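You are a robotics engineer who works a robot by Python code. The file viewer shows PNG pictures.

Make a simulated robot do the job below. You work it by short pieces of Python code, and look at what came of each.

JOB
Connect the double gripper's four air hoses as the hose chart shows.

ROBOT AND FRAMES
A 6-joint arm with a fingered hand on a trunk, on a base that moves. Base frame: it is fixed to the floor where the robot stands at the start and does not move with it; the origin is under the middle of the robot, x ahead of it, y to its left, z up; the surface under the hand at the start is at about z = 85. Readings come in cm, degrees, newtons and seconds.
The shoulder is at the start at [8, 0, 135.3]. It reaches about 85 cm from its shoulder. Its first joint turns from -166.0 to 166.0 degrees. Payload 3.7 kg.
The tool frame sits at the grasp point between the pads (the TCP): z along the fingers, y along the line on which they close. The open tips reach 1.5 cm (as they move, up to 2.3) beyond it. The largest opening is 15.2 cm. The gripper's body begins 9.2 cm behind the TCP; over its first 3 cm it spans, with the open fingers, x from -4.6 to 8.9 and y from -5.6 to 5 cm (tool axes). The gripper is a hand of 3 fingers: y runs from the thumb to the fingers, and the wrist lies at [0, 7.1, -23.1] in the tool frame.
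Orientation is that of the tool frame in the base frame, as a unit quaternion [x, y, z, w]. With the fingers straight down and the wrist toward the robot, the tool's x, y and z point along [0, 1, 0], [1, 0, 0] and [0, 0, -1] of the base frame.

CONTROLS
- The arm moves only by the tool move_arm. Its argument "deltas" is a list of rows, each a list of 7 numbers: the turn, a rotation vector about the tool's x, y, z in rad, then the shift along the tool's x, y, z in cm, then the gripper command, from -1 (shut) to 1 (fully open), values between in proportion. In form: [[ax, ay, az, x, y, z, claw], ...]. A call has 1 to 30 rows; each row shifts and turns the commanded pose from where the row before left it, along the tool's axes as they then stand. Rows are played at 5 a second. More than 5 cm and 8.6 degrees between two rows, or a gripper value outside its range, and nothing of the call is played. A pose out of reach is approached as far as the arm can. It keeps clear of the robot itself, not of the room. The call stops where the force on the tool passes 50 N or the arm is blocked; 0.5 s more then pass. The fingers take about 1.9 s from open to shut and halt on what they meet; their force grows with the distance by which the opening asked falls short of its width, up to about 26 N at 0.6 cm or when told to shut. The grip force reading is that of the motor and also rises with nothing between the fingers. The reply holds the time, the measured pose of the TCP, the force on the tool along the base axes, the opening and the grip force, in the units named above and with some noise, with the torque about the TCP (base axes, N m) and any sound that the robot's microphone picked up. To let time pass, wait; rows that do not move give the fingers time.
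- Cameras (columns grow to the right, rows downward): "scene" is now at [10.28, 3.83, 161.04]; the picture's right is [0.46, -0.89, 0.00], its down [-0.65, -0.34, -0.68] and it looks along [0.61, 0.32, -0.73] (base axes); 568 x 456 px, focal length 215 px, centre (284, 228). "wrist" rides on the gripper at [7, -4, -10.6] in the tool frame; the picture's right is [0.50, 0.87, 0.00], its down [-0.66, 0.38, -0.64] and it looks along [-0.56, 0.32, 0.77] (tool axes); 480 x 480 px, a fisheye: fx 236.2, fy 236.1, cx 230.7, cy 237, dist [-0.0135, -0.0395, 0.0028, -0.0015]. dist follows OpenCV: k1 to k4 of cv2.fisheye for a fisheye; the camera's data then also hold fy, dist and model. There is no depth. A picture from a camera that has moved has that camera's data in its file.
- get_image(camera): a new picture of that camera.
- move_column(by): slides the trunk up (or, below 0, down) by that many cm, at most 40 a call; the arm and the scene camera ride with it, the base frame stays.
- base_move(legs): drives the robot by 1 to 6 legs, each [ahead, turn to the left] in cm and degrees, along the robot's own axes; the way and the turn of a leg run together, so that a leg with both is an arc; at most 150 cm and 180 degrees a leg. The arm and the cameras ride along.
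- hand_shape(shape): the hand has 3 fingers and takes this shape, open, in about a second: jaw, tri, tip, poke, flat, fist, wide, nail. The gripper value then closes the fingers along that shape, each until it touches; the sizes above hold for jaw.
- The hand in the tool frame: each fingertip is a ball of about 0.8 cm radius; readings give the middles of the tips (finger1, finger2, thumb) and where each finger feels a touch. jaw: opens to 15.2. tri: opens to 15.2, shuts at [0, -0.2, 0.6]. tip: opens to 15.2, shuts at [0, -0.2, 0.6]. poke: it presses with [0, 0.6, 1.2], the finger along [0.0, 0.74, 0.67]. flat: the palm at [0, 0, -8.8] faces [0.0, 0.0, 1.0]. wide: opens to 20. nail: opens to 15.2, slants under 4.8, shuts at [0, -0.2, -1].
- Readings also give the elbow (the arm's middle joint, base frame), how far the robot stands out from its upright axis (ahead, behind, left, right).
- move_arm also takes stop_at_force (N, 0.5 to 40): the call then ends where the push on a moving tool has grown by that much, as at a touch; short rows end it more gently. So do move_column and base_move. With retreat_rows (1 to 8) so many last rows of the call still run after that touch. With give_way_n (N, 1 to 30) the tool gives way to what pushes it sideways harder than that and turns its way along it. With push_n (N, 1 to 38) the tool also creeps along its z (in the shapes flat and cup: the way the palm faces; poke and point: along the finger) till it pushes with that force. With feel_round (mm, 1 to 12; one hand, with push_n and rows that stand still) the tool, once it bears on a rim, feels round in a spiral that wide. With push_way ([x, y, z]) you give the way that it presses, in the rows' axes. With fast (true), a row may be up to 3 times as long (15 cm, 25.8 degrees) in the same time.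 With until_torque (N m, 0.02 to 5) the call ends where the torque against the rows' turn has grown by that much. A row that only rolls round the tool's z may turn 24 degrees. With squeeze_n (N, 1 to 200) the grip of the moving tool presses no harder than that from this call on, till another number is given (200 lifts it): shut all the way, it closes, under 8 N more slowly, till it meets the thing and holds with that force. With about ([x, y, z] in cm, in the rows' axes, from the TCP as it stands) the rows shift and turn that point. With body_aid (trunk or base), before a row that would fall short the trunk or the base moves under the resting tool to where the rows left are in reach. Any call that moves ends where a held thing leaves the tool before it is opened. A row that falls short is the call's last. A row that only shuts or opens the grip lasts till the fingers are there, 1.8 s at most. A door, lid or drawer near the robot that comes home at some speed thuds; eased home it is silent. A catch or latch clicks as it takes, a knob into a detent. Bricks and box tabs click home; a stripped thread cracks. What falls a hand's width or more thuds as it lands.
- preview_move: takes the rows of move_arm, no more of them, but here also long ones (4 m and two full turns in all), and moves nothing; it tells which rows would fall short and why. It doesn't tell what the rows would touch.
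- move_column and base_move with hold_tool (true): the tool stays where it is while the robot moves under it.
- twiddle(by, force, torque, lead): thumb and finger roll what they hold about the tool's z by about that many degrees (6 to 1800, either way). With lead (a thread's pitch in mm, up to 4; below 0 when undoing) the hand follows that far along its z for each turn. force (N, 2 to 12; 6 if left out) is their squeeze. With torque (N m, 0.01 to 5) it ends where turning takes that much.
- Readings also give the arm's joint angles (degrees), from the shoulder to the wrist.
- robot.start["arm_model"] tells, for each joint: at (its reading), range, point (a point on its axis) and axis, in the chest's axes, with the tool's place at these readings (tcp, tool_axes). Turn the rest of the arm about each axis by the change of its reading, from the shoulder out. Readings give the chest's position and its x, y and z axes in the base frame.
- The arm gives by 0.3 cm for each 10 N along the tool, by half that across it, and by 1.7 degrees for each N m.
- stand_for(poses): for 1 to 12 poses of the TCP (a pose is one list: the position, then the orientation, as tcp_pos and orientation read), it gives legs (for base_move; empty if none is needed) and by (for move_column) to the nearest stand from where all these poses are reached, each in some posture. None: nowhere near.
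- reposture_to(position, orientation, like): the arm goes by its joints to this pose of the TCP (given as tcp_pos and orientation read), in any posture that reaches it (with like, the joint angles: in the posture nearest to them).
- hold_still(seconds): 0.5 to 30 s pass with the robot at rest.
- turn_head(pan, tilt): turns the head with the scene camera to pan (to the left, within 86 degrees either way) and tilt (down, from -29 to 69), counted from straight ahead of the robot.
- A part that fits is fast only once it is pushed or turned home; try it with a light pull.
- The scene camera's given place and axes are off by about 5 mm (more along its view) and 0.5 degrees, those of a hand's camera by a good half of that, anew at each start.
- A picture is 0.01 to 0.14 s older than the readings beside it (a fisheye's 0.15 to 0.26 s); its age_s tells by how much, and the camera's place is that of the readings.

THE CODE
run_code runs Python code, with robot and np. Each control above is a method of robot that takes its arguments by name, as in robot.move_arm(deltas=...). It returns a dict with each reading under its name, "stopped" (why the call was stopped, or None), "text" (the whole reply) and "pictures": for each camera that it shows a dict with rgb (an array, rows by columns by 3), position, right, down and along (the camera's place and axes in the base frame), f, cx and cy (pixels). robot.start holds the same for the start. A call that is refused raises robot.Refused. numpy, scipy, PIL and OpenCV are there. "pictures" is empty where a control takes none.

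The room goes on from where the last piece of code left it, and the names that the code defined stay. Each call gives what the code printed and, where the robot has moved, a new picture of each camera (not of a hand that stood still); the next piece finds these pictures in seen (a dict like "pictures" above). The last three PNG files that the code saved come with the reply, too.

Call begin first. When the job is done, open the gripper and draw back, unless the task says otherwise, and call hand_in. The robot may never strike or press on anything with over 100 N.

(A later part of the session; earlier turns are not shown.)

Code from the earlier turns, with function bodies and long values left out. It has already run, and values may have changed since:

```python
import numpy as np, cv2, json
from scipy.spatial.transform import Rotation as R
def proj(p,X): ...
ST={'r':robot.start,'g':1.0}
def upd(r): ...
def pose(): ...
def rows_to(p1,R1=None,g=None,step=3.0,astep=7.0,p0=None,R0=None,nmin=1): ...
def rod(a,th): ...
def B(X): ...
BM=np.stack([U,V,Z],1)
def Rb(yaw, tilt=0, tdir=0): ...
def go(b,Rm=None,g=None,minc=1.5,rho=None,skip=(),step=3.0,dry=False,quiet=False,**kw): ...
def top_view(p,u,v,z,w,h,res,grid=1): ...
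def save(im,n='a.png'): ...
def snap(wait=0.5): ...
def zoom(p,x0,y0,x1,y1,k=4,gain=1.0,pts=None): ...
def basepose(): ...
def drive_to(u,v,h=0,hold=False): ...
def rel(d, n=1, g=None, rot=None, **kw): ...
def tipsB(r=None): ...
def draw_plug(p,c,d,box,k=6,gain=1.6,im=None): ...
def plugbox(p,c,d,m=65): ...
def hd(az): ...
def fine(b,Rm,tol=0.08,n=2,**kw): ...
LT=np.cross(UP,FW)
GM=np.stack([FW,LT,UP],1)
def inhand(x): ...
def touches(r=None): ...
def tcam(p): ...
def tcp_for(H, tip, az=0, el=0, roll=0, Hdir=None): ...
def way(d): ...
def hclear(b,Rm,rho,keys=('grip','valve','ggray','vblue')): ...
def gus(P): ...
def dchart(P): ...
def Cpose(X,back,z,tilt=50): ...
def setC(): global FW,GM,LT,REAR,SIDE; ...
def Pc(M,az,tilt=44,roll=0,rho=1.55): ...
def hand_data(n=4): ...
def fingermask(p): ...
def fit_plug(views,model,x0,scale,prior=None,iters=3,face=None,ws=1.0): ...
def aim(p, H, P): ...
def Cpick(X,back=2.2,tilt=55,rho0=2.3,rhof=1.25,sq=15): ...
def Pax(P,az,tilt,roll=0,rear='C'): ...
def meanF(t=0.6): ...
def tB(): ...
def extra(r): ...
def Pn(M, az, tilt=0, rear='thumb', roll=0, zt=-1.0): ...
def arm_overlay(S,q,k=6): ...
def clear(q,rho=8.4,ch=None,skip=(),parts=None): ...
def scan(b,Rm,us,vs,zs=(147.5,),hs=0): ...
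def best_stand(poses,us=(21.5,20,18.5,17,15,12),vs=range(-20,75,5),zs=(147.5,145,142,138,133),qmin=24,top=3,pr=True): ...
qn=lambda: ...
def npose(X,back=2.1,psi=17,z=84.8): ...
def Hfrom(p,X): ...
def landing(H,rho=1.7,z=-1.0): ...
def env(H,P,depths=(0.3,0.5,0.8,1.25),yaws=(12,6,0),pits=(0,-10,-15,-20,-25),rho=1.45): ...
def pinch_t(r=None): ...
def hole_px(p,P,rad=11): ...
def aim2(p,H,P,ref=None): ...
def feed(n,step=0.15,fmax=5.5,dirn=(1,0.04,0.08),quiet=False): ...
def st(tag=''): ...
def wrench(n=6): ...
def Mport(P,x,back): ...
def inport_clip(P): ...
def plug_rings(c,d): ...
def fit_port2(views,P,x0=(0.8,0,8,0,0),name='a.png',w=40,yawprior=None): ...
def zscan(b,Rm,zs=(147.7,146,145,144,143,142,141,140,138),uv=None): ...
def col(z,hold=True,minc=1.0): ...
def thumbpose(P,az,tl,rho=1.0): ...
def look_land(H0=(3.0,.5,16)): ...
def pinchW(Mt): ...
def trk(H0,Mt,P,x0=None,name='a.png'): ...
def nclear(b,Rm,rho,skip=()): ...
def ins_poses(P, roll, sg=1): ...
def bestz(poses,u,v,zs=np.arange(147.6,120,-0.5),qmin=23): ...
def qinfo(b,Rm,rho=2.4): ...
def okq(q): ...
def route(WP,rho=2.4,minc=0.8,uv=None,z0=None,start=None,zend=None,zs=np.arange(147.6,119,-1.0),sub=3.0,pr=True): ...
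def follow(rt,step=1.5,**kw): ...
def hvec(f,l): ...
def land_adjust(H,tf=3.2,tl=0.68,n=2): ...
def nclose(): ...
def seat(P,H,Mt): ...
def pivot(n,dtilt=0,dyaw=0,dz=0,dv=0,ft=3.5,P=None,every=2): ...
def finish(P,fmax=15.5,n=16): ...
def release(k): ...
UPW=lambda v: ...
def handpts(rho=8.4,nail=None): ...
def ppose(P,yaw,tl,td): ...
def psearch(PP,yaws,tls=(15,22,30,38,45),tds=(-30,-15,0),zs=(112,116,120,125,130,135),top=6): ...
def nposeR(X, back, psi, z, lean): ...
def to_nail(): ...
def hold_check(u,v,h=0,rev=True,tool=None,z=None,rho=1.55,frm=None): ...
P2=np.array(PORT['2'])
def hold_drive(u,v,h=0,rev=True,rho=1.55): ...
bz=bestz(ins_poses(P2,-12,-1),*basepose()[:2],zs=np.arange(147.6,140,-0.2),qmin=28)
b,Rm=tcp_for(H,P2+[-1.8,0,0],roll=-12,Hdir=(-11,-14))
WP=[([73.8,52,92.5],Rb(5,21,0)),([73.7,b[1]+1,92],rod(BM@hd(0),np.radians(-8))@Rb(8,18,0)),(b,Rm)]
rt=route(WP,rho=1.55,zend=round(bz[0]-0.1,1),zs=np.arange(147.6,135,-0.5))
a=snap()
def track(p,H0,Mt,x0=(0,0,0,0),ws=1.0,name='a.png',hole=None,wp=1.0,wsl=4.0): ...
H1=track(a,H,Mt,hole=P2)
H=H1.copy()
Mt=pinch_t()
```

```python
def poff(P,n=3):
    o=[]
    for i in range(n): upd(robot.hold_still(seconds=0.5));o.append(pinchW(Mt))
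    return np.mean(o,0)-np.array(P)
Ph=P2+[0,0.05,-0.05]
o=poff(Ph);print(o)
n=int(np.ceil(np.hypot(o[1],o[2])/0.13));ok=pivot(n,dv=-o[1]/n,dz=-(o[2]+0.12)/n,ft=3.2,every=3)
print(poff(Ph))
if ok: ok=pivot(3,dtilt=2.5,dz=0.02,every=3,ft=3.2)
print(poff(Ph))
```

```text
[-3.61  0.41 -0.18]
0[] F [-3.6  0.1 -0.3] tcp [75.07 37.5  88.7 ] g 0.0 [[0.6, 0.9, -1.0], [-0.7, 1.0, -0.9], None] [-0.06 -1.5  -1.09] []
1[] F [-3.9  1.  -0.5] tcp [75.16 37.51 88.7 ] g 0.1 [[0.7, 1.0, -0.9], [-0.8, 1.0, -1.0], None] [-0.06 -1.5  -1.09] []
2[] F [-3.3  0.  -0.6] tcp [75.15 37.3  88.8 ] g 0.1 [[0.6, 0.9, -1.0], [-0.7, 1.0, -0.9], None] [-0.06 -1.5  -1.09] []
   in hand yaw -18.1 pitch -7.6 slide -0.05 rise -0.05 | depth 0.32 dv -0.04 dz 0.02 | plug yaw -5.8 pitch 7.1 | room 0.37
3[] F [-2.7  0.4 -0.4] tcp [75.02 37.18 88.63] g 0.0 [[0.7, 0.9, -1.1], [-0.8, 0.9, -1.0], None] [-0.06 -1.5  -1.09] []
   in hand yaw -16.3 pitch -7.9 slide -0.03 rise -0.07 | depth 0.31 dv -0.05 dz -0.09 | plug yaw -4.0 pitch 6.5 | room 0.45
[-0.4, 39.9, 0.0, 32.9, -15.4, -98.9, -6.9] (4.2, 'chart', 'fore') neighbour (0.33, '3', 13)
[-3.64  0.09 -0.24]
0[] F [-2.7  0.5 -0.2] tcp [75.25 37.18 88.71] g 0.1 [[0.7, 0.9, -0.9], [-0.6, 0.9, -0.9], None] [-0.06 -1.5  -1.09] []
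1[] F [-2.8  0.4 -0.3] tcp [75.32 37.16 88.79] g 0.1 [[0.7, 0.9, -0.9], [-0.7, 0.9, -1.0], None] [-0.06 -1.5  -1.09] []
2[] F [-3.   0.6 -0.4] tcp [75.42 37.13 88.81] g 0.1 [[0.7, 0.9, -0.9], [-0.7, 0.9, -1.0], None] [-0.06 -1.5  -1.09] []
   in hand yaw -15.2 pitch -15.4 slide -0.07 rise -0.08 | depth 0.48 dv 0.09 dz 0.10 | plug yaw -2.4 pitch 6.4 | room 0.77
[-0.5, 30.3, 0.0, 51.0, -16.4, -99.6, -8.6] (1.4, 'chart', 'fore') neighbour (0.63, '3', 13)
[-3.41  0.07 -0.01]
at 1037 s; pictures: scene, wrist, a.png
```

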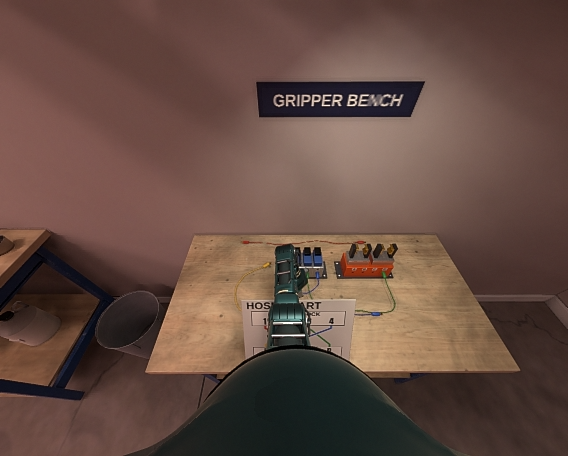

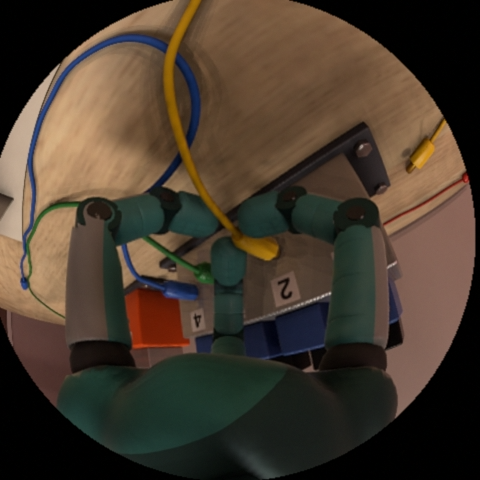

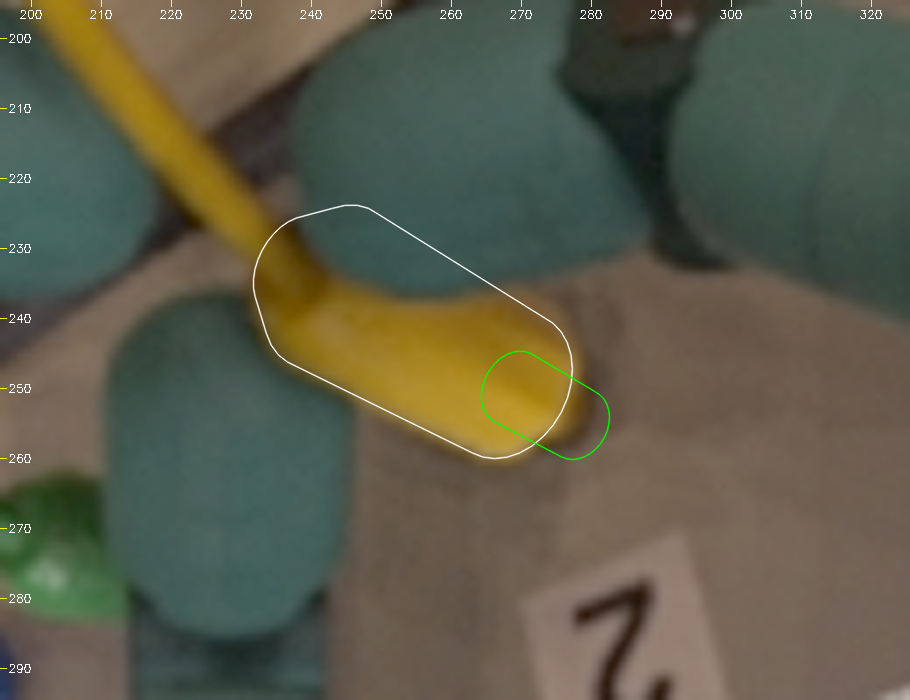

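```python
ok=pivot(4,dyaw=-1.7,dz=0.04,every=4,ft=3.3);print(poff(Ph))
if ok and hclear(B(pose()[0]),pose()[1].as_matrix(),1.5)[0]>0.85: ok=finish(P2)
```

```text
0[] F [-3.6  0.4 -0.3] tcp [75.4  37.15 88.82] g 0.1 [[0.7, 0.9, -0.9], [-0.7, 0.8, -0.9], None] [-0.06 -1.5  -1.09] []
1[] F [-2.   0.8 -0.6] tcp [75.53 37.13 88.98] g 0.0 [[0.7, 0.9, -0.8], [-0.6, 0.9, -1.0], None] [-0.06 -1.5  -1.09] []
2[] F [-2.9  1.1 -0.9] tcp [75.53 37.17 88.96] g 0.1 [[0.6, 0.9, -0.8], [-0.6, 0.9, -1.0], None] [-0.06 -1.5  -1.09] []
3[] F [-2.7  1.2 -0.6] tcp [75.36 37.2  88.85] g 0.0 [[0.8, 1.0, -0.9], [-0.6, 1.0, -1.0], None] [-0.06 -1.5  -1.09] []
   in hand yaw -7.1 pitch -18.4 slide -0.07 rise -0.03 | depth 0.46 dv 0.09 dz 0.01 | plug yaw -1.9 pitch 3.4 | room 1.32
[-0.8, 30.5, 0.0, 51.1, -14.0, -100.4, -1.7] (1.6, 'chart', 'fore') neighbour (0.57, '3', 13)
[-3.46  0.08  0.04]
tight F [-2.   0.7 -0.3] tcp [75.21 37.3  89.01] g 0.0 [[0.7, 0.9, -0.7], [-0.6, 0.9, -0.8], None] [-0.03 -1.24 -1.  ] []
0 F [-3.8  1.  -0.2] M [-0.01 -0.01  0.  ] tcp [75.23 37.21 89.03] [[0.5, 0.9, -0.7], [-0.6, 1.0, -0.8], None] []
1 F [-5.7  0.6 -0.6] M [-0.05 -0.07  0.02] tcp [75.27 37.24 88.99] [[0.6, 0.9, -0.7], [-0.6, 0.8, -0.8], None] []
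2 F [-5.2  0.6 -0.1] M [-0.02 -0.05  0.07] tcp [75.46 37.27 88.84] [[0.6, 0.7, -0.7], [-0.6, 0.8, -0.8], None] []
3 F [-5.9  0.3 -0.2] M [-0.   -0.06  0.02] tcp [75.44 37.3  88.98] [[0.6, 0.8, -0.7], [-0.6, 0.8, -0.8], None] []
4 F [-8.3  0.9  0.2] M [ 0.01 -0.09  0.04] tcp [75.51 37.2  88.81] [[0.6, 0.8, -0.8], [-0.5, 0.8, -0.8], None] []
5 F [-9.8  1.  -0.2] M [-0.02 -0.1   0.06] tcp [75.53 37.22 88.82] [[0.5, 0.8, -0.7], [-0.6, 0.8, -0.8], None] []
6 F [-11.6   0.3   0. ] M [ 0.02 -0.12  0.05] tcp [75.56 37.23 88.81] [[0.6, 0.8, -0.6], [-0.5, 0.8, -0.8], None] []
7 F [-11.8   0.3   0.1] M [ 0.03 -0.09  0.09] tcp [75.57 37.23 88.8 ] [[0.6, 0.8, -0.7], [-0.6, 0.9, -0.8], None] []
8 F [-14.4   0.4  -0.2] M [-0.   -0.14  0.05] tcp [75.6  37.24 88.72] [[0.6, 0.9, -0.7], [-0.6, 0.8, -0.8], None] []
9 F [-15.8   0.3  -0.6] M [ 0.02 -0.17  0.07] tcp [75.62 37.23 88.74] [[0.6, 0.8, -0.7], [-0.6, 0.8, -0.8], None] []
   in hand yaw -8.5 pitch -14.0 slide -0.15 rise -0.03 | depth 0.64 dv 0.12 dz 0.17 | plug yaw -2.5 pitch 7.5 | room 1.03
at 1057 s; pictures: scene, wrist, a.png
```

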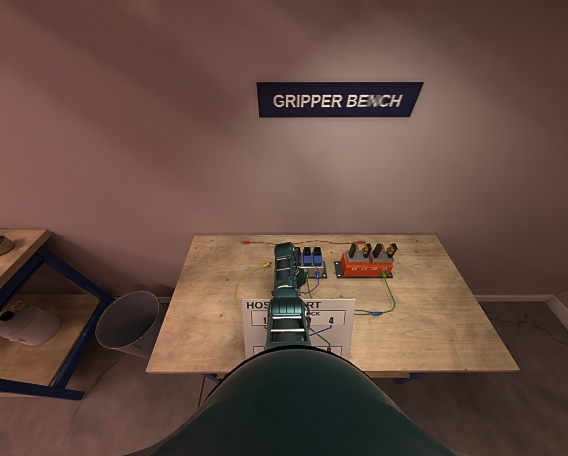

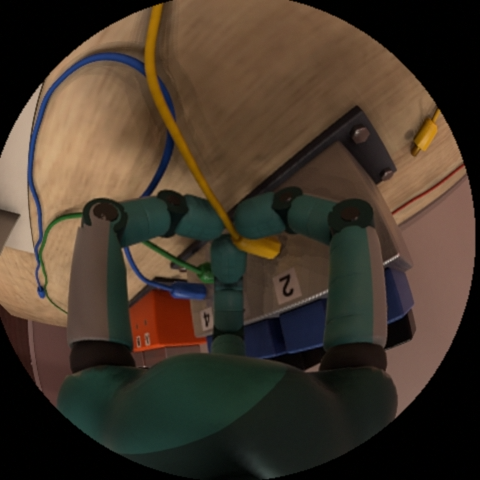

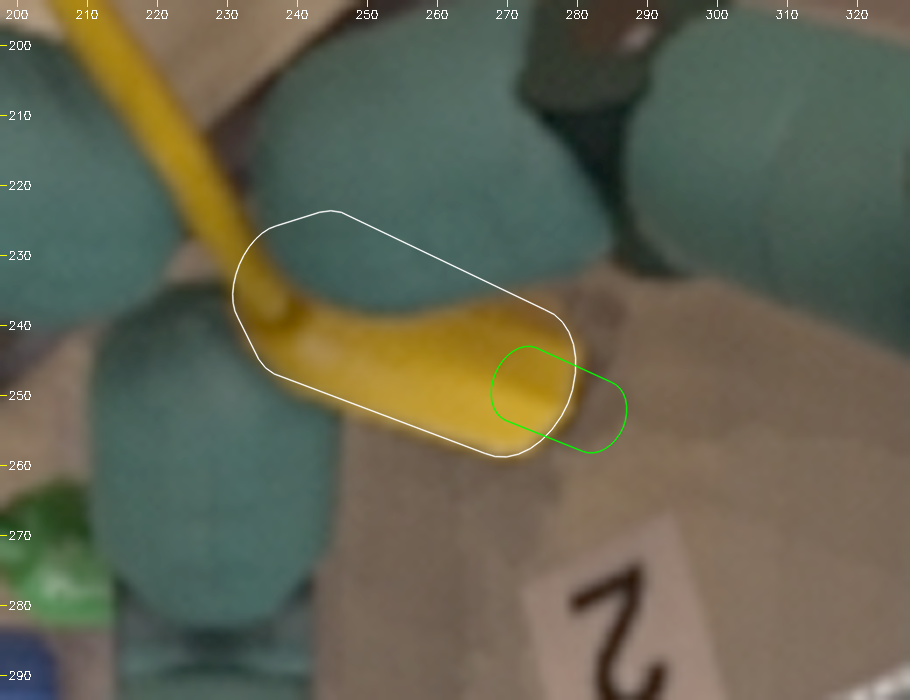

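```python
def contactW():
    t=touches();p,Rc=pose()
    return None if t[0] is None or t[1] is None else B(p+Rc.apply(0.5*(t[0]+t[1])))
def push_on(P,fmax=20,n=10,dz=0.0,du=0.1):
    for i in range(n):
        r=rel([du,0,dz],1);e=extra(r);F=meanF(0.5);e+=extra(ST['r']);c=contactW()
        print(i,'F',np.round(F,1),'tcp',np.round(B(pose()[0]),2),'contact',None if c is None else np.round(c-P,2),e)
        if any('snap' in x for x in e): print('SNAP');return True
        if -F[0]>fmax or np.hypot(F[1],F[2])>4 or e: return False
    return False
ok=push_on(P2,n=3,dz=0.08,du=0.0)
if not ok: ok=push_on(P2,n=5)
trk(H,Mt,P2)
```

```text
0 F [-16.3   0.2  -0.2] tcp [75.64 37.24 88.75] contact [-3.17  0.13 -0.29] []
1 F [-16.   -0.   -0.6] tcp [75.64 37.23 88.75] contact [-3.12  0.18 -0.34] []
2 F [-14.8   0.1  -1.2] tcp [75.71 37.27 88.79] contact [-3.06  0.22 -0.29] []
0 F [-15.6   0.7  -0.9] tcp [75.73 37.28 88.78] contact [-3.    0.22 -0.3 ] []
1 F [-17.5   0.3  -0.8] tcp [75.72 37.29 88.8 ] contact [-3.07  0.2  -0.26] []
2 F [-18.6   0.   -0.4] tcp [75.75 37.29 88.77] contact [-3.01  0.2  -0.32] []
3 F [-21.   -0.1   0. ] tcp [75.77 37.38 88.71] contact [-3.01  0.25 -0.37] []
   in hand yaw -7.9 pitch -13.9 slide -0.22 rise 0.02 | depth 0.75 dv 0.21 dz 0.18 | plug yaw -1.8 pitch 7.3 | room 0.86
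at 1064 s; pictures: scene, wrist, a.png
```

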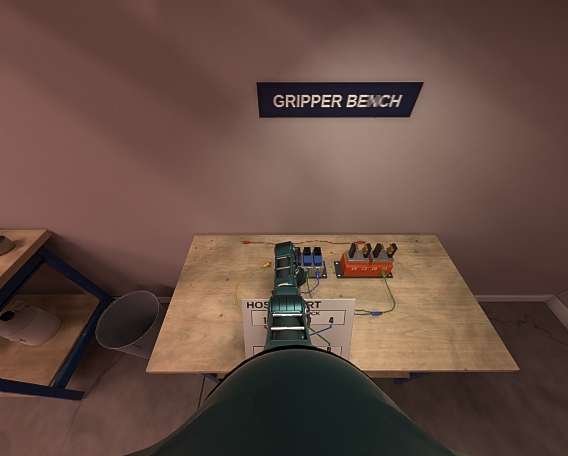

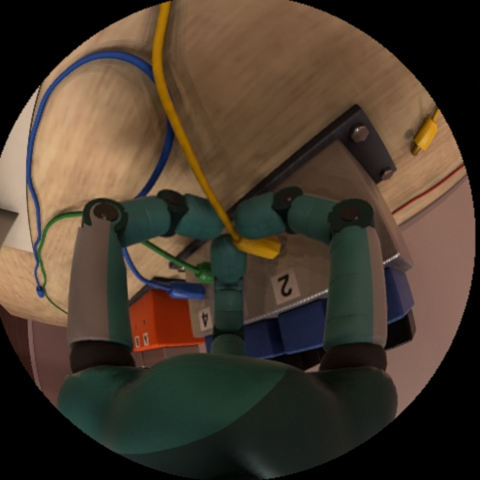

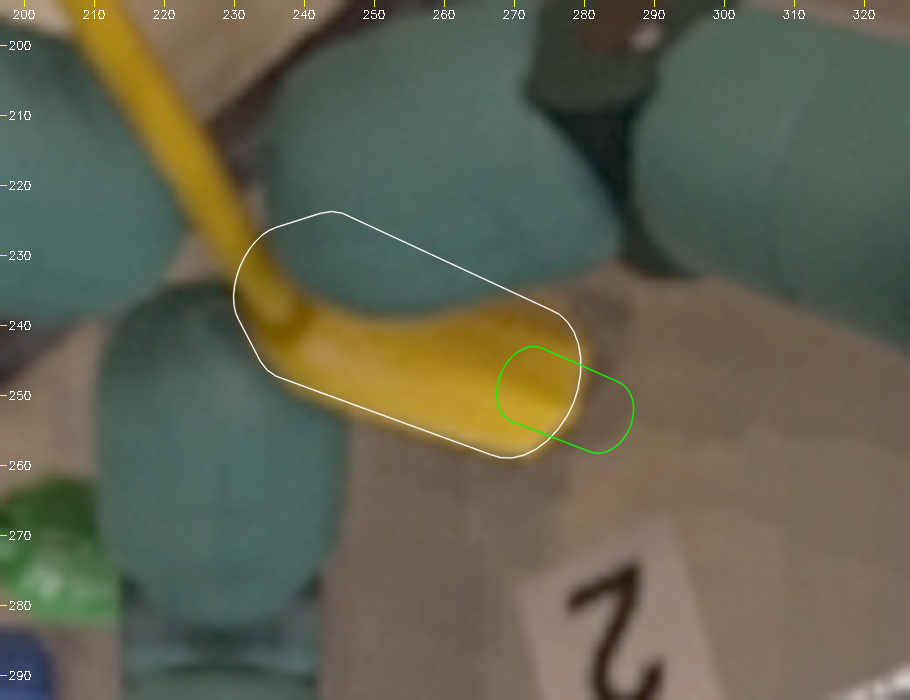

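```python
def cavg(n=2):
    o=[];Fs=[];e=[]
    for i in range(n):
        Fs.append(meanF(0.5));c=contactW();e+=extra(ST['r'])
        if c is not None: o.append(c)
    return np.mean(Fs,0),(np.mean(o,0) if o else None),e
def centre(P,ft,n=6,tol=0.09):
    F,c,e=cavg()
    for i in range(n):
        o=c-P
        if np.hypot(o[1],o[2])<tol and abs(F[0]+ft)<2: break
        d=np.array([np.clip((F[0]+ft)*0.04,-0.3,0.12),*np.clip(-0.8*o[1:],-0.13,0.13)])
        r=rel(d,1);e=extra(r);F,c,e2=cavg();e+=e2;print('c',i,'F',np.round(F,1),'contact',None if c is None else np.round(c-P,2),e)
        if any('snap' in x for x in e): print('SNAP');return True
        if c is None or np.hypot(F[1],F[2])>4: break
    return False
def drive_home(P,fmax=18,n=14):
    F,c,e=cavg()
    for i in range(n):
        o=c-P;d=np.array([0.14,*np.clip(-0.7*o[1:],-0.1,0.1)])
        r=rel(d,1);e=extra(r);F,c,e2=cavg();e+=e2;print('h',i,'F',np.round(F,1),'contact',None if c is None else np.round(c-P,2),e)
        if any('snap' in x for x in e): print('SNAP');return True
        if c is None or -F[0]>fmax or np.hypot(F[1],F[2])>4 or e or hclear(B(pose()[0]),pose()[1].as_matrix(),1.4)[0]<-0.1: break
    return False
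Ph=P2+[0,0.03,-0.03]
ok=centre(Ph,7,n=8)
if not ok: ok=drive_home(Ph)
trk(H,Mt,P2)
```

```text
c 0 F [-14.    0.2  -2.4] contact [-2.95  0.18 -0.13] []
c 1 F [-11.2   1.5  -3.5] contact [-2.99  0.13 -0.21] []
c 2 F [-8.1  2.  -4.9] contact [-3.    0.03  0.05] []
h 0 F [-9.5  1.8 -3.2] contact [-3.    0.02 -0.02] []
h 1 F [-11.4   2.3  -4. ] contact [-2.96  0.01  0.04] []
   in hand yaw -6.4 pitch -24.7 slide 0.16 rise 0.06 | depth 1.10 dv -0.09 dz -0.07 | plug yaw -2.3 pitch -3.3 | room 0.90
at 1073 s; pictures: scene, wrist, a.png
```

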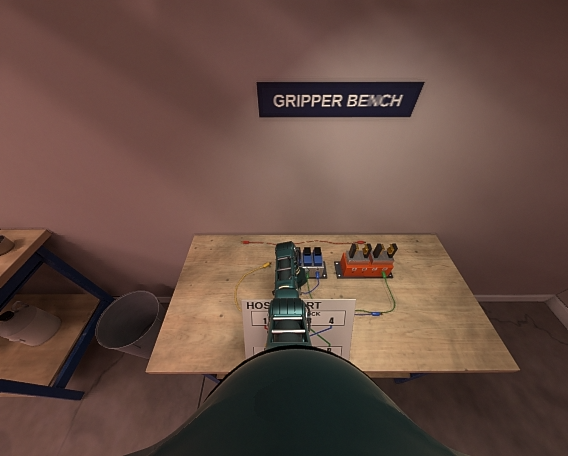

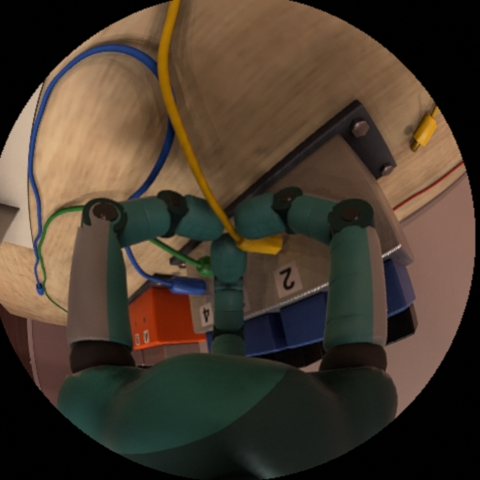

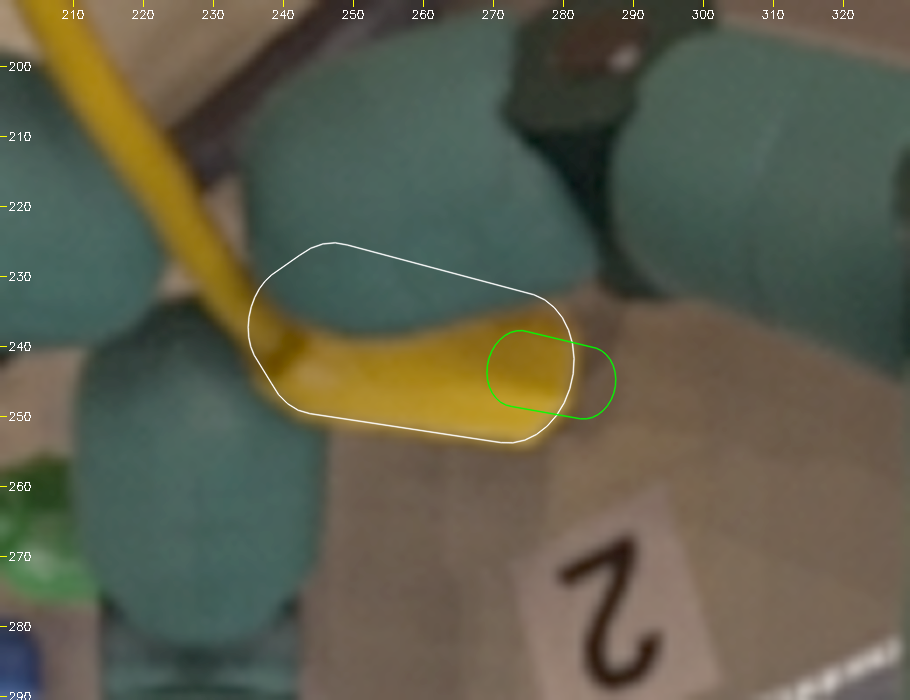

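```python
Ph=P2+[0,0.14,-0.19]
ok=centre(Ph,9,n=4,tol=0.07)
if not ok: ok=drive_home(Ph,fmax=19)
trk(H,Mt,P2)
```

```text
c 0 F [-10.3   0.6  -2. ] contact [-2.93 -0.21  0.08] []
c 1 F [-9.8 -0.9 -1.4] contact [-2.89 -0.15  0.01] []
c 2 F [-8.6 -2.4 -2.7] contact [-2.96 -0.17  0.1 ] []
c 3 F [-8.6 -4.  -1.9] contact [-2.95 -0.18  0.08] []
h 0 F [-11.3  -4.3  -0.8] contact [-2.97 -0.08 -0.02] []
   in hand yaw -9.7 pitch -22.6 slide 0.20 rise 0.07 | depth 1.12 dv -0.23 dz -0.16 | plug yaw -5.4 pitch -0.5 | room 0.92
at 1083 s; pictures: scene, wrist, a.png
```

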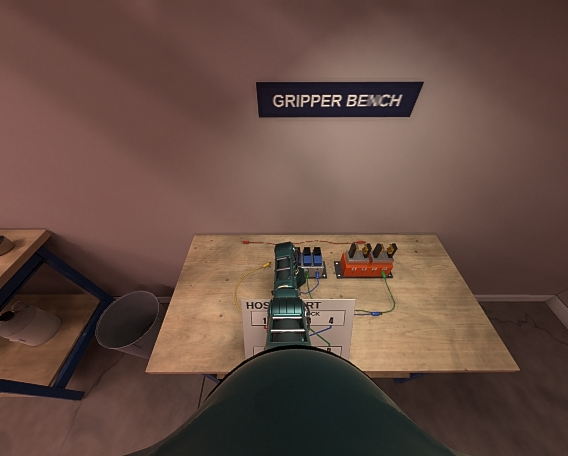

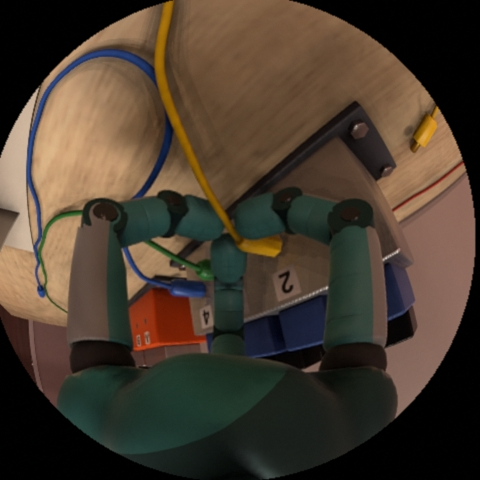

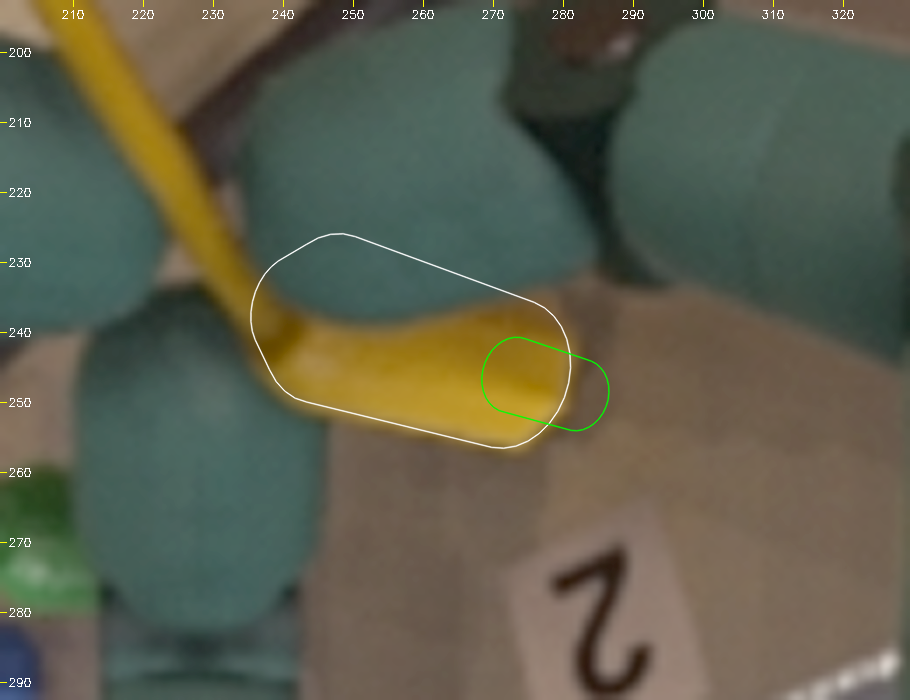

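```python
st('now'); print(ST['r']['fingertips'])
def force_home(P,fmax=20,n=14,du=0.12):
    F,c,e=cavg()
    for i in range(n):
        lat=np.hypot(F[1],F[2]);d=np.array([du if lat<1.8 else 0.0,*np.clip(0.045*F[1:],-0.12,0.12)])
        r=rel(d,1);e=extra(r);F,c,e2=cavg();e+=e2;print('f',i,'F',np.round(F,1),'contact',None if c is None else np.round(c-P,2),e)
        if any('snap' in x for x in e): print('SNAP');return True
        if c is None or -F[0]>fmax or np.hypot(F[1],F[2])>6 or e or hclear(B(pose()[0]),pose()[1].as_matrix(),1.4)[0]<-0.1: break
    return False
ok=force_home(P2)
trk(H,Mt,P2)
```

```text
now F [-11.4  -4.6  -0.9] tcp [75.77 37.18 88.87] g 0.0 [[0.6, 0.8, -0.7], [-0.7, 0.8, -0.8], None] [-0.01 -1.21 -0.95] []
[[1.13, 0.56, -1.0], [-1.09, 0.68, -0.98], [-0.01, -1.21, -0.95]]
f 0 F [-11.5  -3.   -1.2] contact [-3.01  0.11 -0.21] []
f 1 F [-11.7  -1.9  -0.7] contact [-2.95  0.08 -0.25] []
f 2 F [-10.4  -0.9   0.1] contact [-2.83 -0.06 -0.21] []
f 3 F [-10.   -0.1  -0.1] contact [-2.75 -0.02 -0.2 ] ['heard: snap']
SNAP
   in hand yaw -8.4 pitch -22.5 slide 0.24 rise 0.10 | depth 1.48 dv -0.25 dz -0.16 | plug yaw -4.0 pitch -0.5 | room 0.64
at 1090 s; pictures: scene, wrist, a.png
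```

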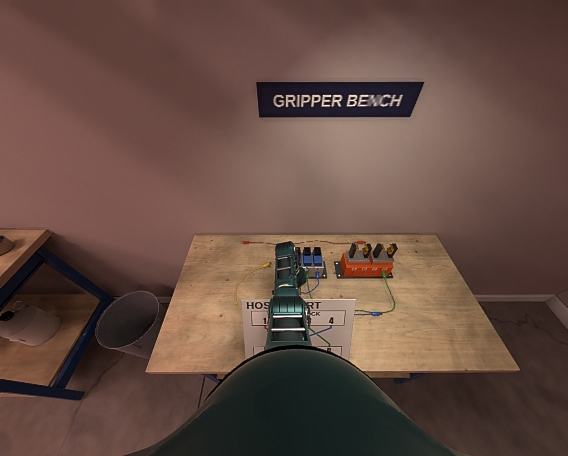

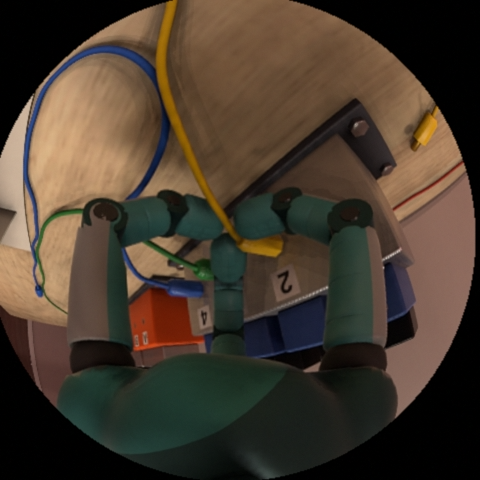

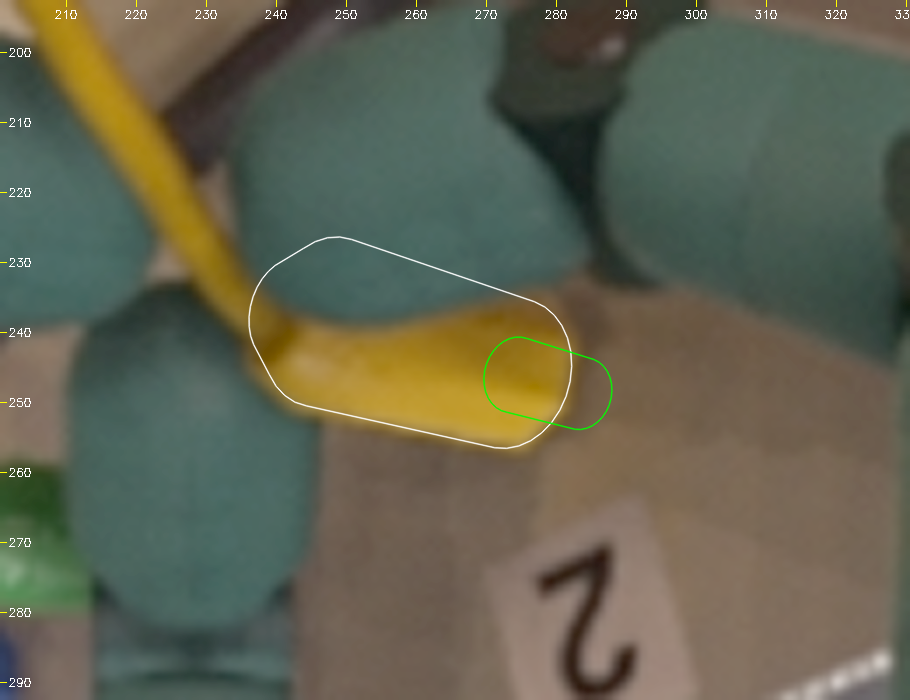

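```python
release('2')
```

```text
0 F [-6.9 -0.2 -0.3] tcp [76.04 37.04 88.93] g 0.0 [[0.4, 0.8, -0.8], [-0.6, 0.9, -0.8], None] [ 0.06 -1.17 -0.98] []
1 F [-5.4 -1.5 -0.8] tcp [76.04 37.05 88.89] g 0.1 [[0.5, 0.8, -0.6], [-0.6, 0.8, -0.8], None] [ 0.01 -1.27 -1.01] []
2 F [-4.1 -0.  -1. ] tcp [76.03 37.03 88.93] g 0.0 [[0.5, 0.8, -0.8], [-0.6, 0.8, -0.8], None] [ 0.01 -1.27 -1.01] []
3 F [-2.3 -0.6 -1. ] tcp [76.04 37.13 89.11] g 0.0 [[0.5, 0.7, -0.9], [-0.6, 0.9, -0.8], None] [ 0.08 -1.14 -0.94] []
4 F [ 1.4 -0.5 -0.5] tcp [76.01 37.11 89.09] g 0.0 [[0.5, 0.8, -0.8], [-0.6, 0.8, -0.8], None] [-0.06 -1.23 -1.08] []
5 F [ 3.  -1.  -0.8] tcp [75.87 37.   89.02] g 0.2 [[0.5, 0.9, -1.1], [-0.4, 0.8, -1.0], None] [-0.06 -1.23 -1.08] []
open F [ 0.  -0.1 -0.1] tcp [75.48 37.15 88.99] g 0.0 [None, None, None] [-0.02 -1.93 -1.05] []
up F [ 0.2  0.2 -0.2] tcp [74.54 37.66 91.83] g 0.0 [None, None, None] [ 0.01 -2.4  -1.02] []
[-1.3, 27.4, 0.0, 62.8, -14.3, -108.9, -3.3]
at 1105 s; pictures: scene, wrist, a.png
```

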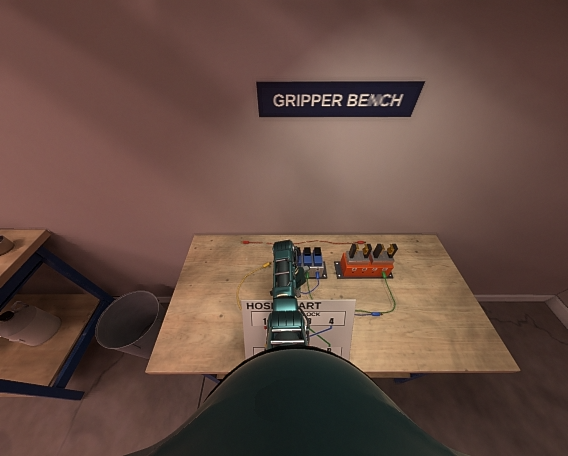

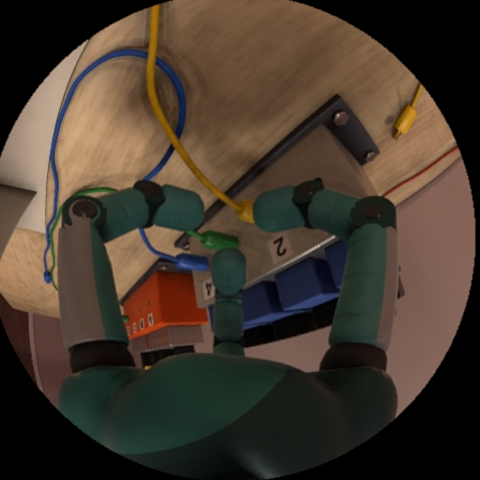

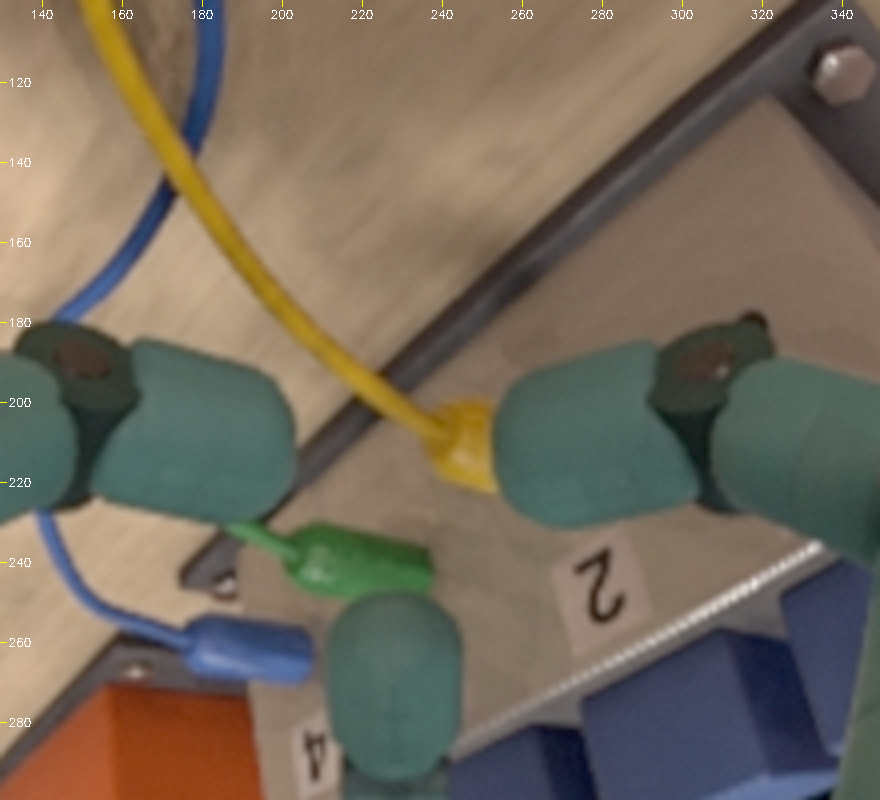

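```python
ST['roll']=0
rt=route(UPW(38),rho=2.35,zend=147.6,zs=np.arange(147.6,140,-0.5));follow(rt,step=2)
go([81,38,119],Rb(0,72,0),rho=2.35)
upd(robot.hand_shape(shape='poke'));ST['g']=1.0
drive_to(21.3,72,0);h0=basepose()[2]
a0=snap();s0=robot.get_image(camera='scene')['pictures']['scene']
WP=[([82,67,108],Rb(40,50,0)),([82,63,100],Rb(80,28,0))]
rt=route(WP,zs=np.arange(147.6,110,-2.0),minc=2.5);follow(rt,step=2.5);a1=snap()
save(top_view(a1,78,62,85.4,50,50,20,5),'b.png')
```

```text
route ok; trunk [(8, 147.6)] min arm room 2.4 hand room (1.53, 'vblue') (2.5, '2')
column 147.36 clear 6.2 None [ 80.11  38.09 108.03] [6.1, 15.9, 0.0, 106.1, 1.9, -104.2, -5.8]
at [ 80.11  38.09 108.03] [6.1, 15.9, 0.0, 106.1, 1.9, -104.2, -5.8] chest 147.36 [None, None, None]
clear ('chart', (6.4, 'cam', 0)) q [   7.   17.    0.  120.    4. -106.   -5.]
at [ 81.02  37.87 118.91] F [0.52 0.98 0.8 ] open 2.99
drive clearance 9.8
None [21.8 71.5 -1.5] [ 82.82  65.93 118.87] [7.4, 17.4, 0.0, 120.2, 4.4, -105.7, -5.3]
route ok; trunk [] min arm room 8.6 hand room (14.6, 'vblack') (9, None)
at [ 82.04  62.85 100.12] [0.8, 22.9, 0.0, 83.1, -38.4, -85.8, -76.5] chest 147.27 [None, None, None]
at 1126 s; pictures: scene, wrist, b.png
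```

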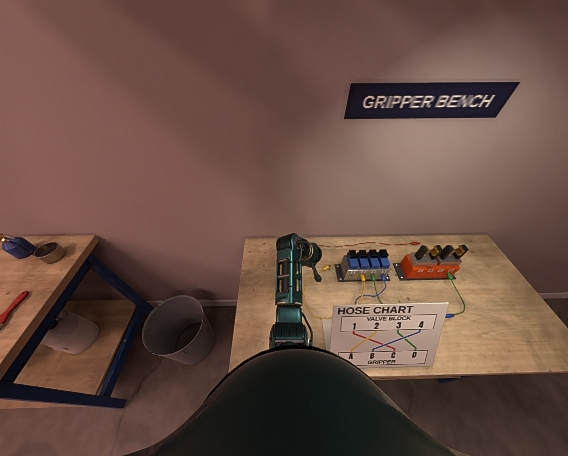

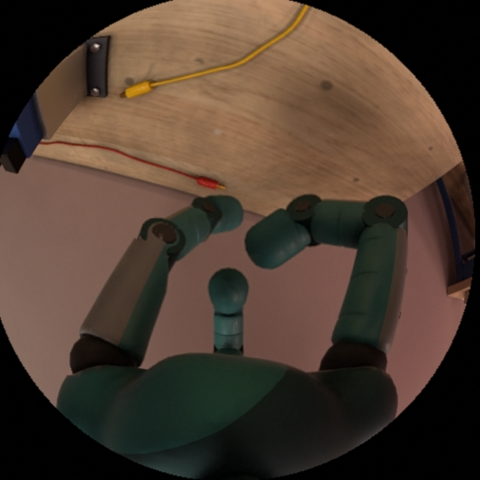

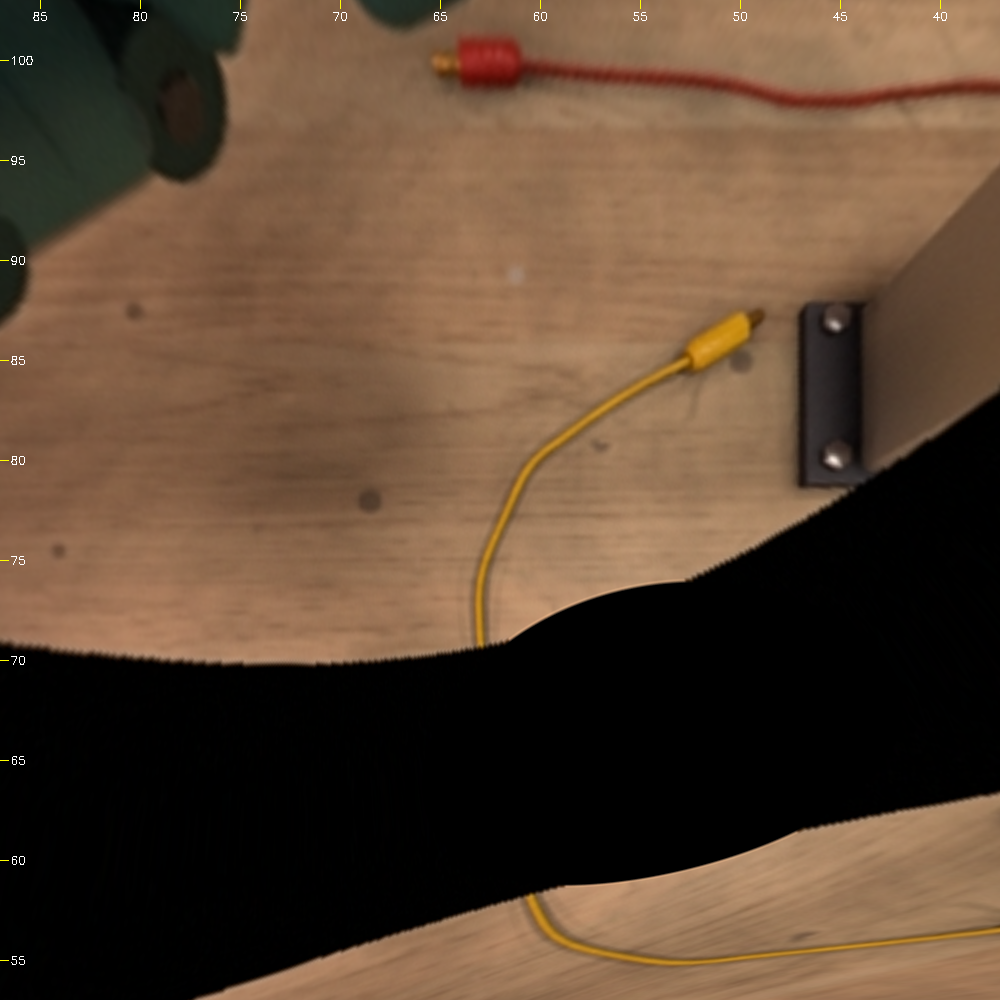

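```python
def arcpath(P0,th0,th1,Larc,Lstr,step=1.0):
    P=np.array(P0,float);out=[(P.copy(),0.)];n=int(np.ceil(Larc/step))
    for i in range(n):
        P=P+hd(th0+(th1-th0)*(i+.5)/n)*Larc/n;out.append((P.copy(),(th1-th0)*(i+1)/n))
    m_=int(np.ceil(Lstr/step))
    for i in range(m_): P=P+hd(th1)*Lstr/m_;out.append((P.copy(),th1-th0))
    return out
YP=arcpath([83.2,55.7,86.2],122,150,12,19);print(YP[-1])
psearch([YP[0],YP[12],YP[22],YP[-1]],range(50,125,10),tls=(5,10,15),tds=(-20,0),zs=(125,130,135,138,141),top=5)
```

```text
(array([58.2 , 73.45, 86.2 ]), 28)
((2.8, 'table', 'fing'), (90, 5, -20, 130), [[7, 43, 60, -40, -90, -102], [-1, 20, 100, -36, -92, -128], [-10, 8, 118, -41, -102, -126], [-23, -2, 131, -47, -111, -120]])
((2.8, 'table', 'fing'), (90, 5, -20, 135), [[7, 43, 49, -41, -82, -94], [-1, 18, 92, -36, -84, -122], [-10, 4, 111, -40, -94, -119], [-23, -6, 123, -44, -102, -111]])
((2.8, 'table', 'fing'), (90, 5, -20, 138), [[7, 45, 38, -42, -75, -89], [-1, 17, 87, -37, -79, -119], [-10, 3, 106, -40, -89, -115], [-23, -7, 117, -43, -97, -106]])
((2.8, 'table', 'fing'), (100, 5, -20, 130), [[8, 40, 65, -38, -86, -111], [0, 19, 102, -31, -88, -137], [-9, 6, 121, -36, -97, -134], [-22, -4, 133, -43, -105, -127]])
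((2.8, 'table', 'fing'), (100, 5, -20, 135), [[8, 40, 55, -39, -77, -104], [0, 16, 95, -32, -79, -132], [-9, 3, 113, -36, -88, -127], [-22, -8, 125, -41, -96, -118]])
at 1126 s; pictures: none, as the robot has not moved
```

```python
rt=route([ppose([83,58,92],90,10,-10),ppose([83.2,55.7,87.6],90,5,-20)],zend=137,zs=np.arange(147.6,110,-2.0),minc=2.5);follow(rt,step=2)
a=snap();print(tipsB(),ST['r']['fingertips'])
im=top_view(a,83.2,55.7,85.4,10,10,60,1);cv2.circle(im,(300,300),4,(0,255,255),-1);save(im,'b.png')
```

```text
route ok; trunk [(3, 137.0)] min arm room 6.6 hand room (5.98, 'valve') (9, None)
column 137.29 clear 7.8 None [83.05 58.1  92.6 ] [4.9, 37.0, 0.0, 67.2, -40.4, -88.9, -97.6]
at [83.16 55.68 88.28] [7.4, 43.2, 0.0, 46.3, -41.0, -80.2, -93.4] chest 137.3 [None, None, None]
[[81.2  56.73 91.38]
 [84.6  56.86 91.81]
 [83.18 55.77 87.6 ]] [[1.69, 0.92, -3.3], [-1.74, 1.04, -3.45], [0.03, 0.07, 0.66]]
at 1132 s; pictures: scene, wrist, b.png
```

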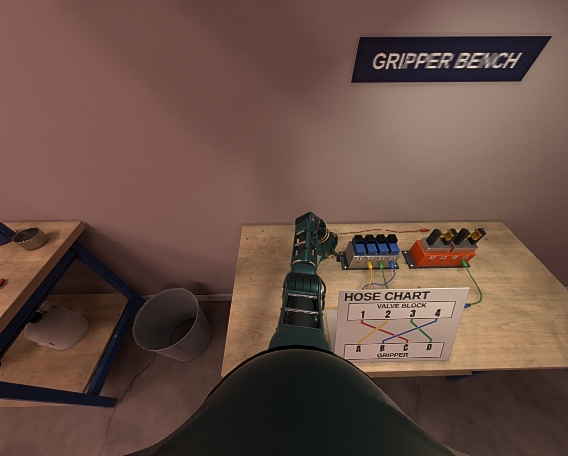

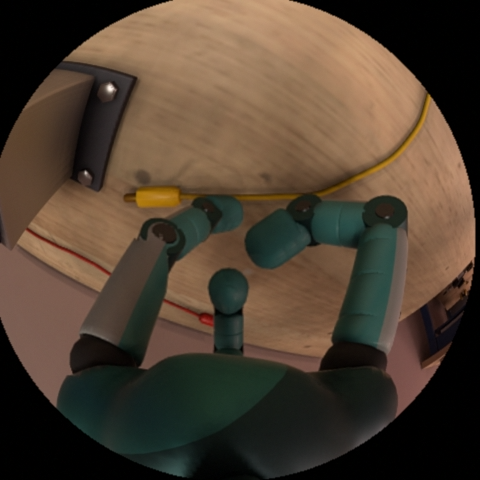

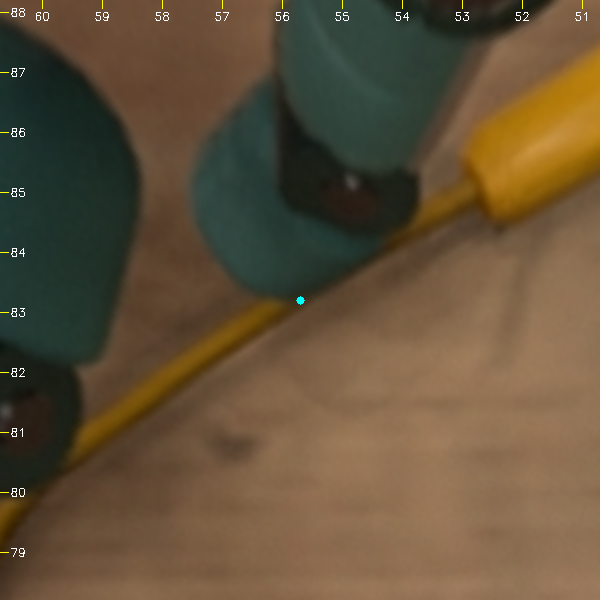

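```python
def press(P,yaw,tl,td):
    go(*ppose([P[0],P[1],86.8],yaw,tl,td),minc=0.3,step=0.6);fine(*ppose([P[0],P[1],86.8],yaw,tl,td))
    rel([0,0,-1.1],11,stop_at_force=1.5);F=st('press');print('tip',np.round(tipsB()[2],2));return tipsB()[2][2]
def drag(path,yaw,tl,td,z,chunk=10,f=2.0):
    for k in range(1,len(path),chunk):
        rows=[];p0,R0=pose();zt=tipsB()[2][2]
        for P,dy in path[k:k+chunk]:
            b,Rm=ppose([P[0],P[1],zt],yaw+dy,tl if np.isscalar(tl) else tl(P),td);p1,R1=BM@b,R.from_matrix(Rm)
            rows+=rows_to(p1,R1,None,0.55,6.0,p0=p0,R0=R0);p0,R0=p1,R1
        r=upd(robot.move_arm(deltas=rows[:30],push_n=f,push_way=way([0,0,-1])));e=extra(r);F=st(str(e));print('   tip',np.round(tipsB()[2],2))
        if r['stopped'] or touches()[2] is not None or 'out of reach' in r['text']: print('end of drag');return False
    return True
zt=press([83.25,55.7],90,5,-20)
ok=drag(YP,90,5,-20,zt)
a=snap()
```

```text
clear ('table', (1.0, 'tip', 11)) q [  7.  44.   0.  42. -42. -78. -91.]
at [83.21 55.67 87.21] F [ 0.54 -0.01  0.2 ] open 0.0
press F [0.  0.7 0.8] tcp [83.08 55.7  86.82] g 0.1 [None, None, None] [0.05 0.   0.6 ] []
tip [83.08 55.68 86.22]
[] F [ 0.4 -1.   2.6] tcp [76.35 63.03 86.74] g 0.1 [None, None, None] [0.05 0.   0.6 ] []
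   tip [76.35 62.99 86.14]
[] F [ 1.5 -1.   2.6] tcp [67.73 67.86 86.93] g 0.1 [None, None, None] [0.05 0.   0.6 ] []
   tip [67.74 67.82 86.33]
[] F [0.4 0.1 1. ] tcp [59.11 72.76 86.92] g 0.0 [None, None, None] [0.05 0.   0.6 ] []
   tip [59.11 72.72 86.32]
[] F [ 1.2 -0.6  2.7] tcp [58.04 73.42 86.87] g 0.2 [None, None, None] [0.05 0.   0.6 ] []
   tip [58.05 73.37 86.27]
at 1153 s; pictures: scene, wrist
```

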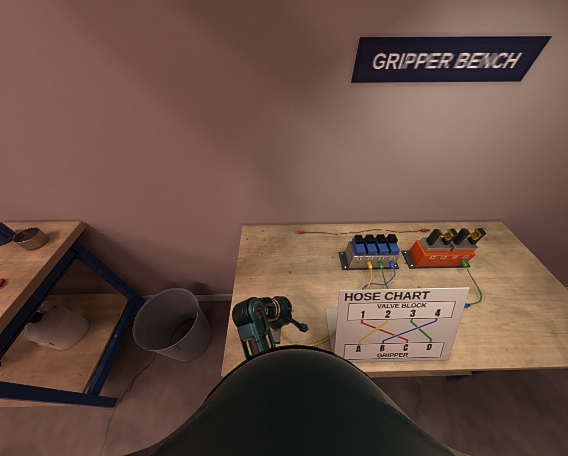

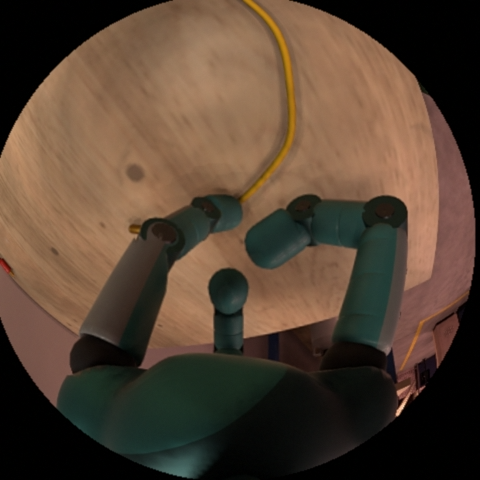

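```python
rel([0,0,3],3);rel([3,0,3],3);a=snap();save(top_view(a,60,68,85.4,30,26,25,2),'b.png')
RP=arcpath([99.6,58.3,86.2],88,135,10,12);print(RP[-1])
psearch([RP[0],RP[10],RP[-1]],range(100,141,10),tls=(20,23,26,29),tds=(-20,-10,0),zs=(118,121,124,127),top=6)
```

```text
(array([87.55, 75.83, 86.2 ]), 47)
((1.6, 'table', 'fing'), (120, 20, 0, 121), [[5, 66, 24, -38, -52, -106], [1, 44, 69, -8, -54, -167], [-10, 31, 95, -16, -69, -159]])
((1.5, 'table', 'fing'), (120, 23, -20, 121), [[2, 63, 30, -49, -54, -102], [-2, 43, 70, -18, -52, -165], [-14, 30, 94, -26, -67, -159]])
((1.4, 'table', 'fing'), (110, 23, 0, 121), [[5, 66, 25, -41, -56, -95], [0, 43, 71, -17, -54, -153], [-11, 30, 96, -25, -69, -147]])
((1.4, 'table', 'fing'), (120, 23, -10, 121), [[4, 61, 35, -42, -54, -106], [-1, 42, 71, -13, -52, -165], [-12, 29, 96, -22, -66, -159]])
((1.4, 'table', 'fing'), (120, 23, 0, 121), [[5, 60, 36, -37, -54, -109], [1, 42, 72, -8, -52, -166], [-10, 29, 97, -17, -66, -159]])
((1.4, 'table', 'fing'), (120, 23, 0, 124), [[5, 62, 26, -41, -47, -102], [1, 41, 68, -8, -46, -165], [-10, 27, 94, -18, -60, -157]])
at 1156 s; pictures: scene, wrist, b.png
```

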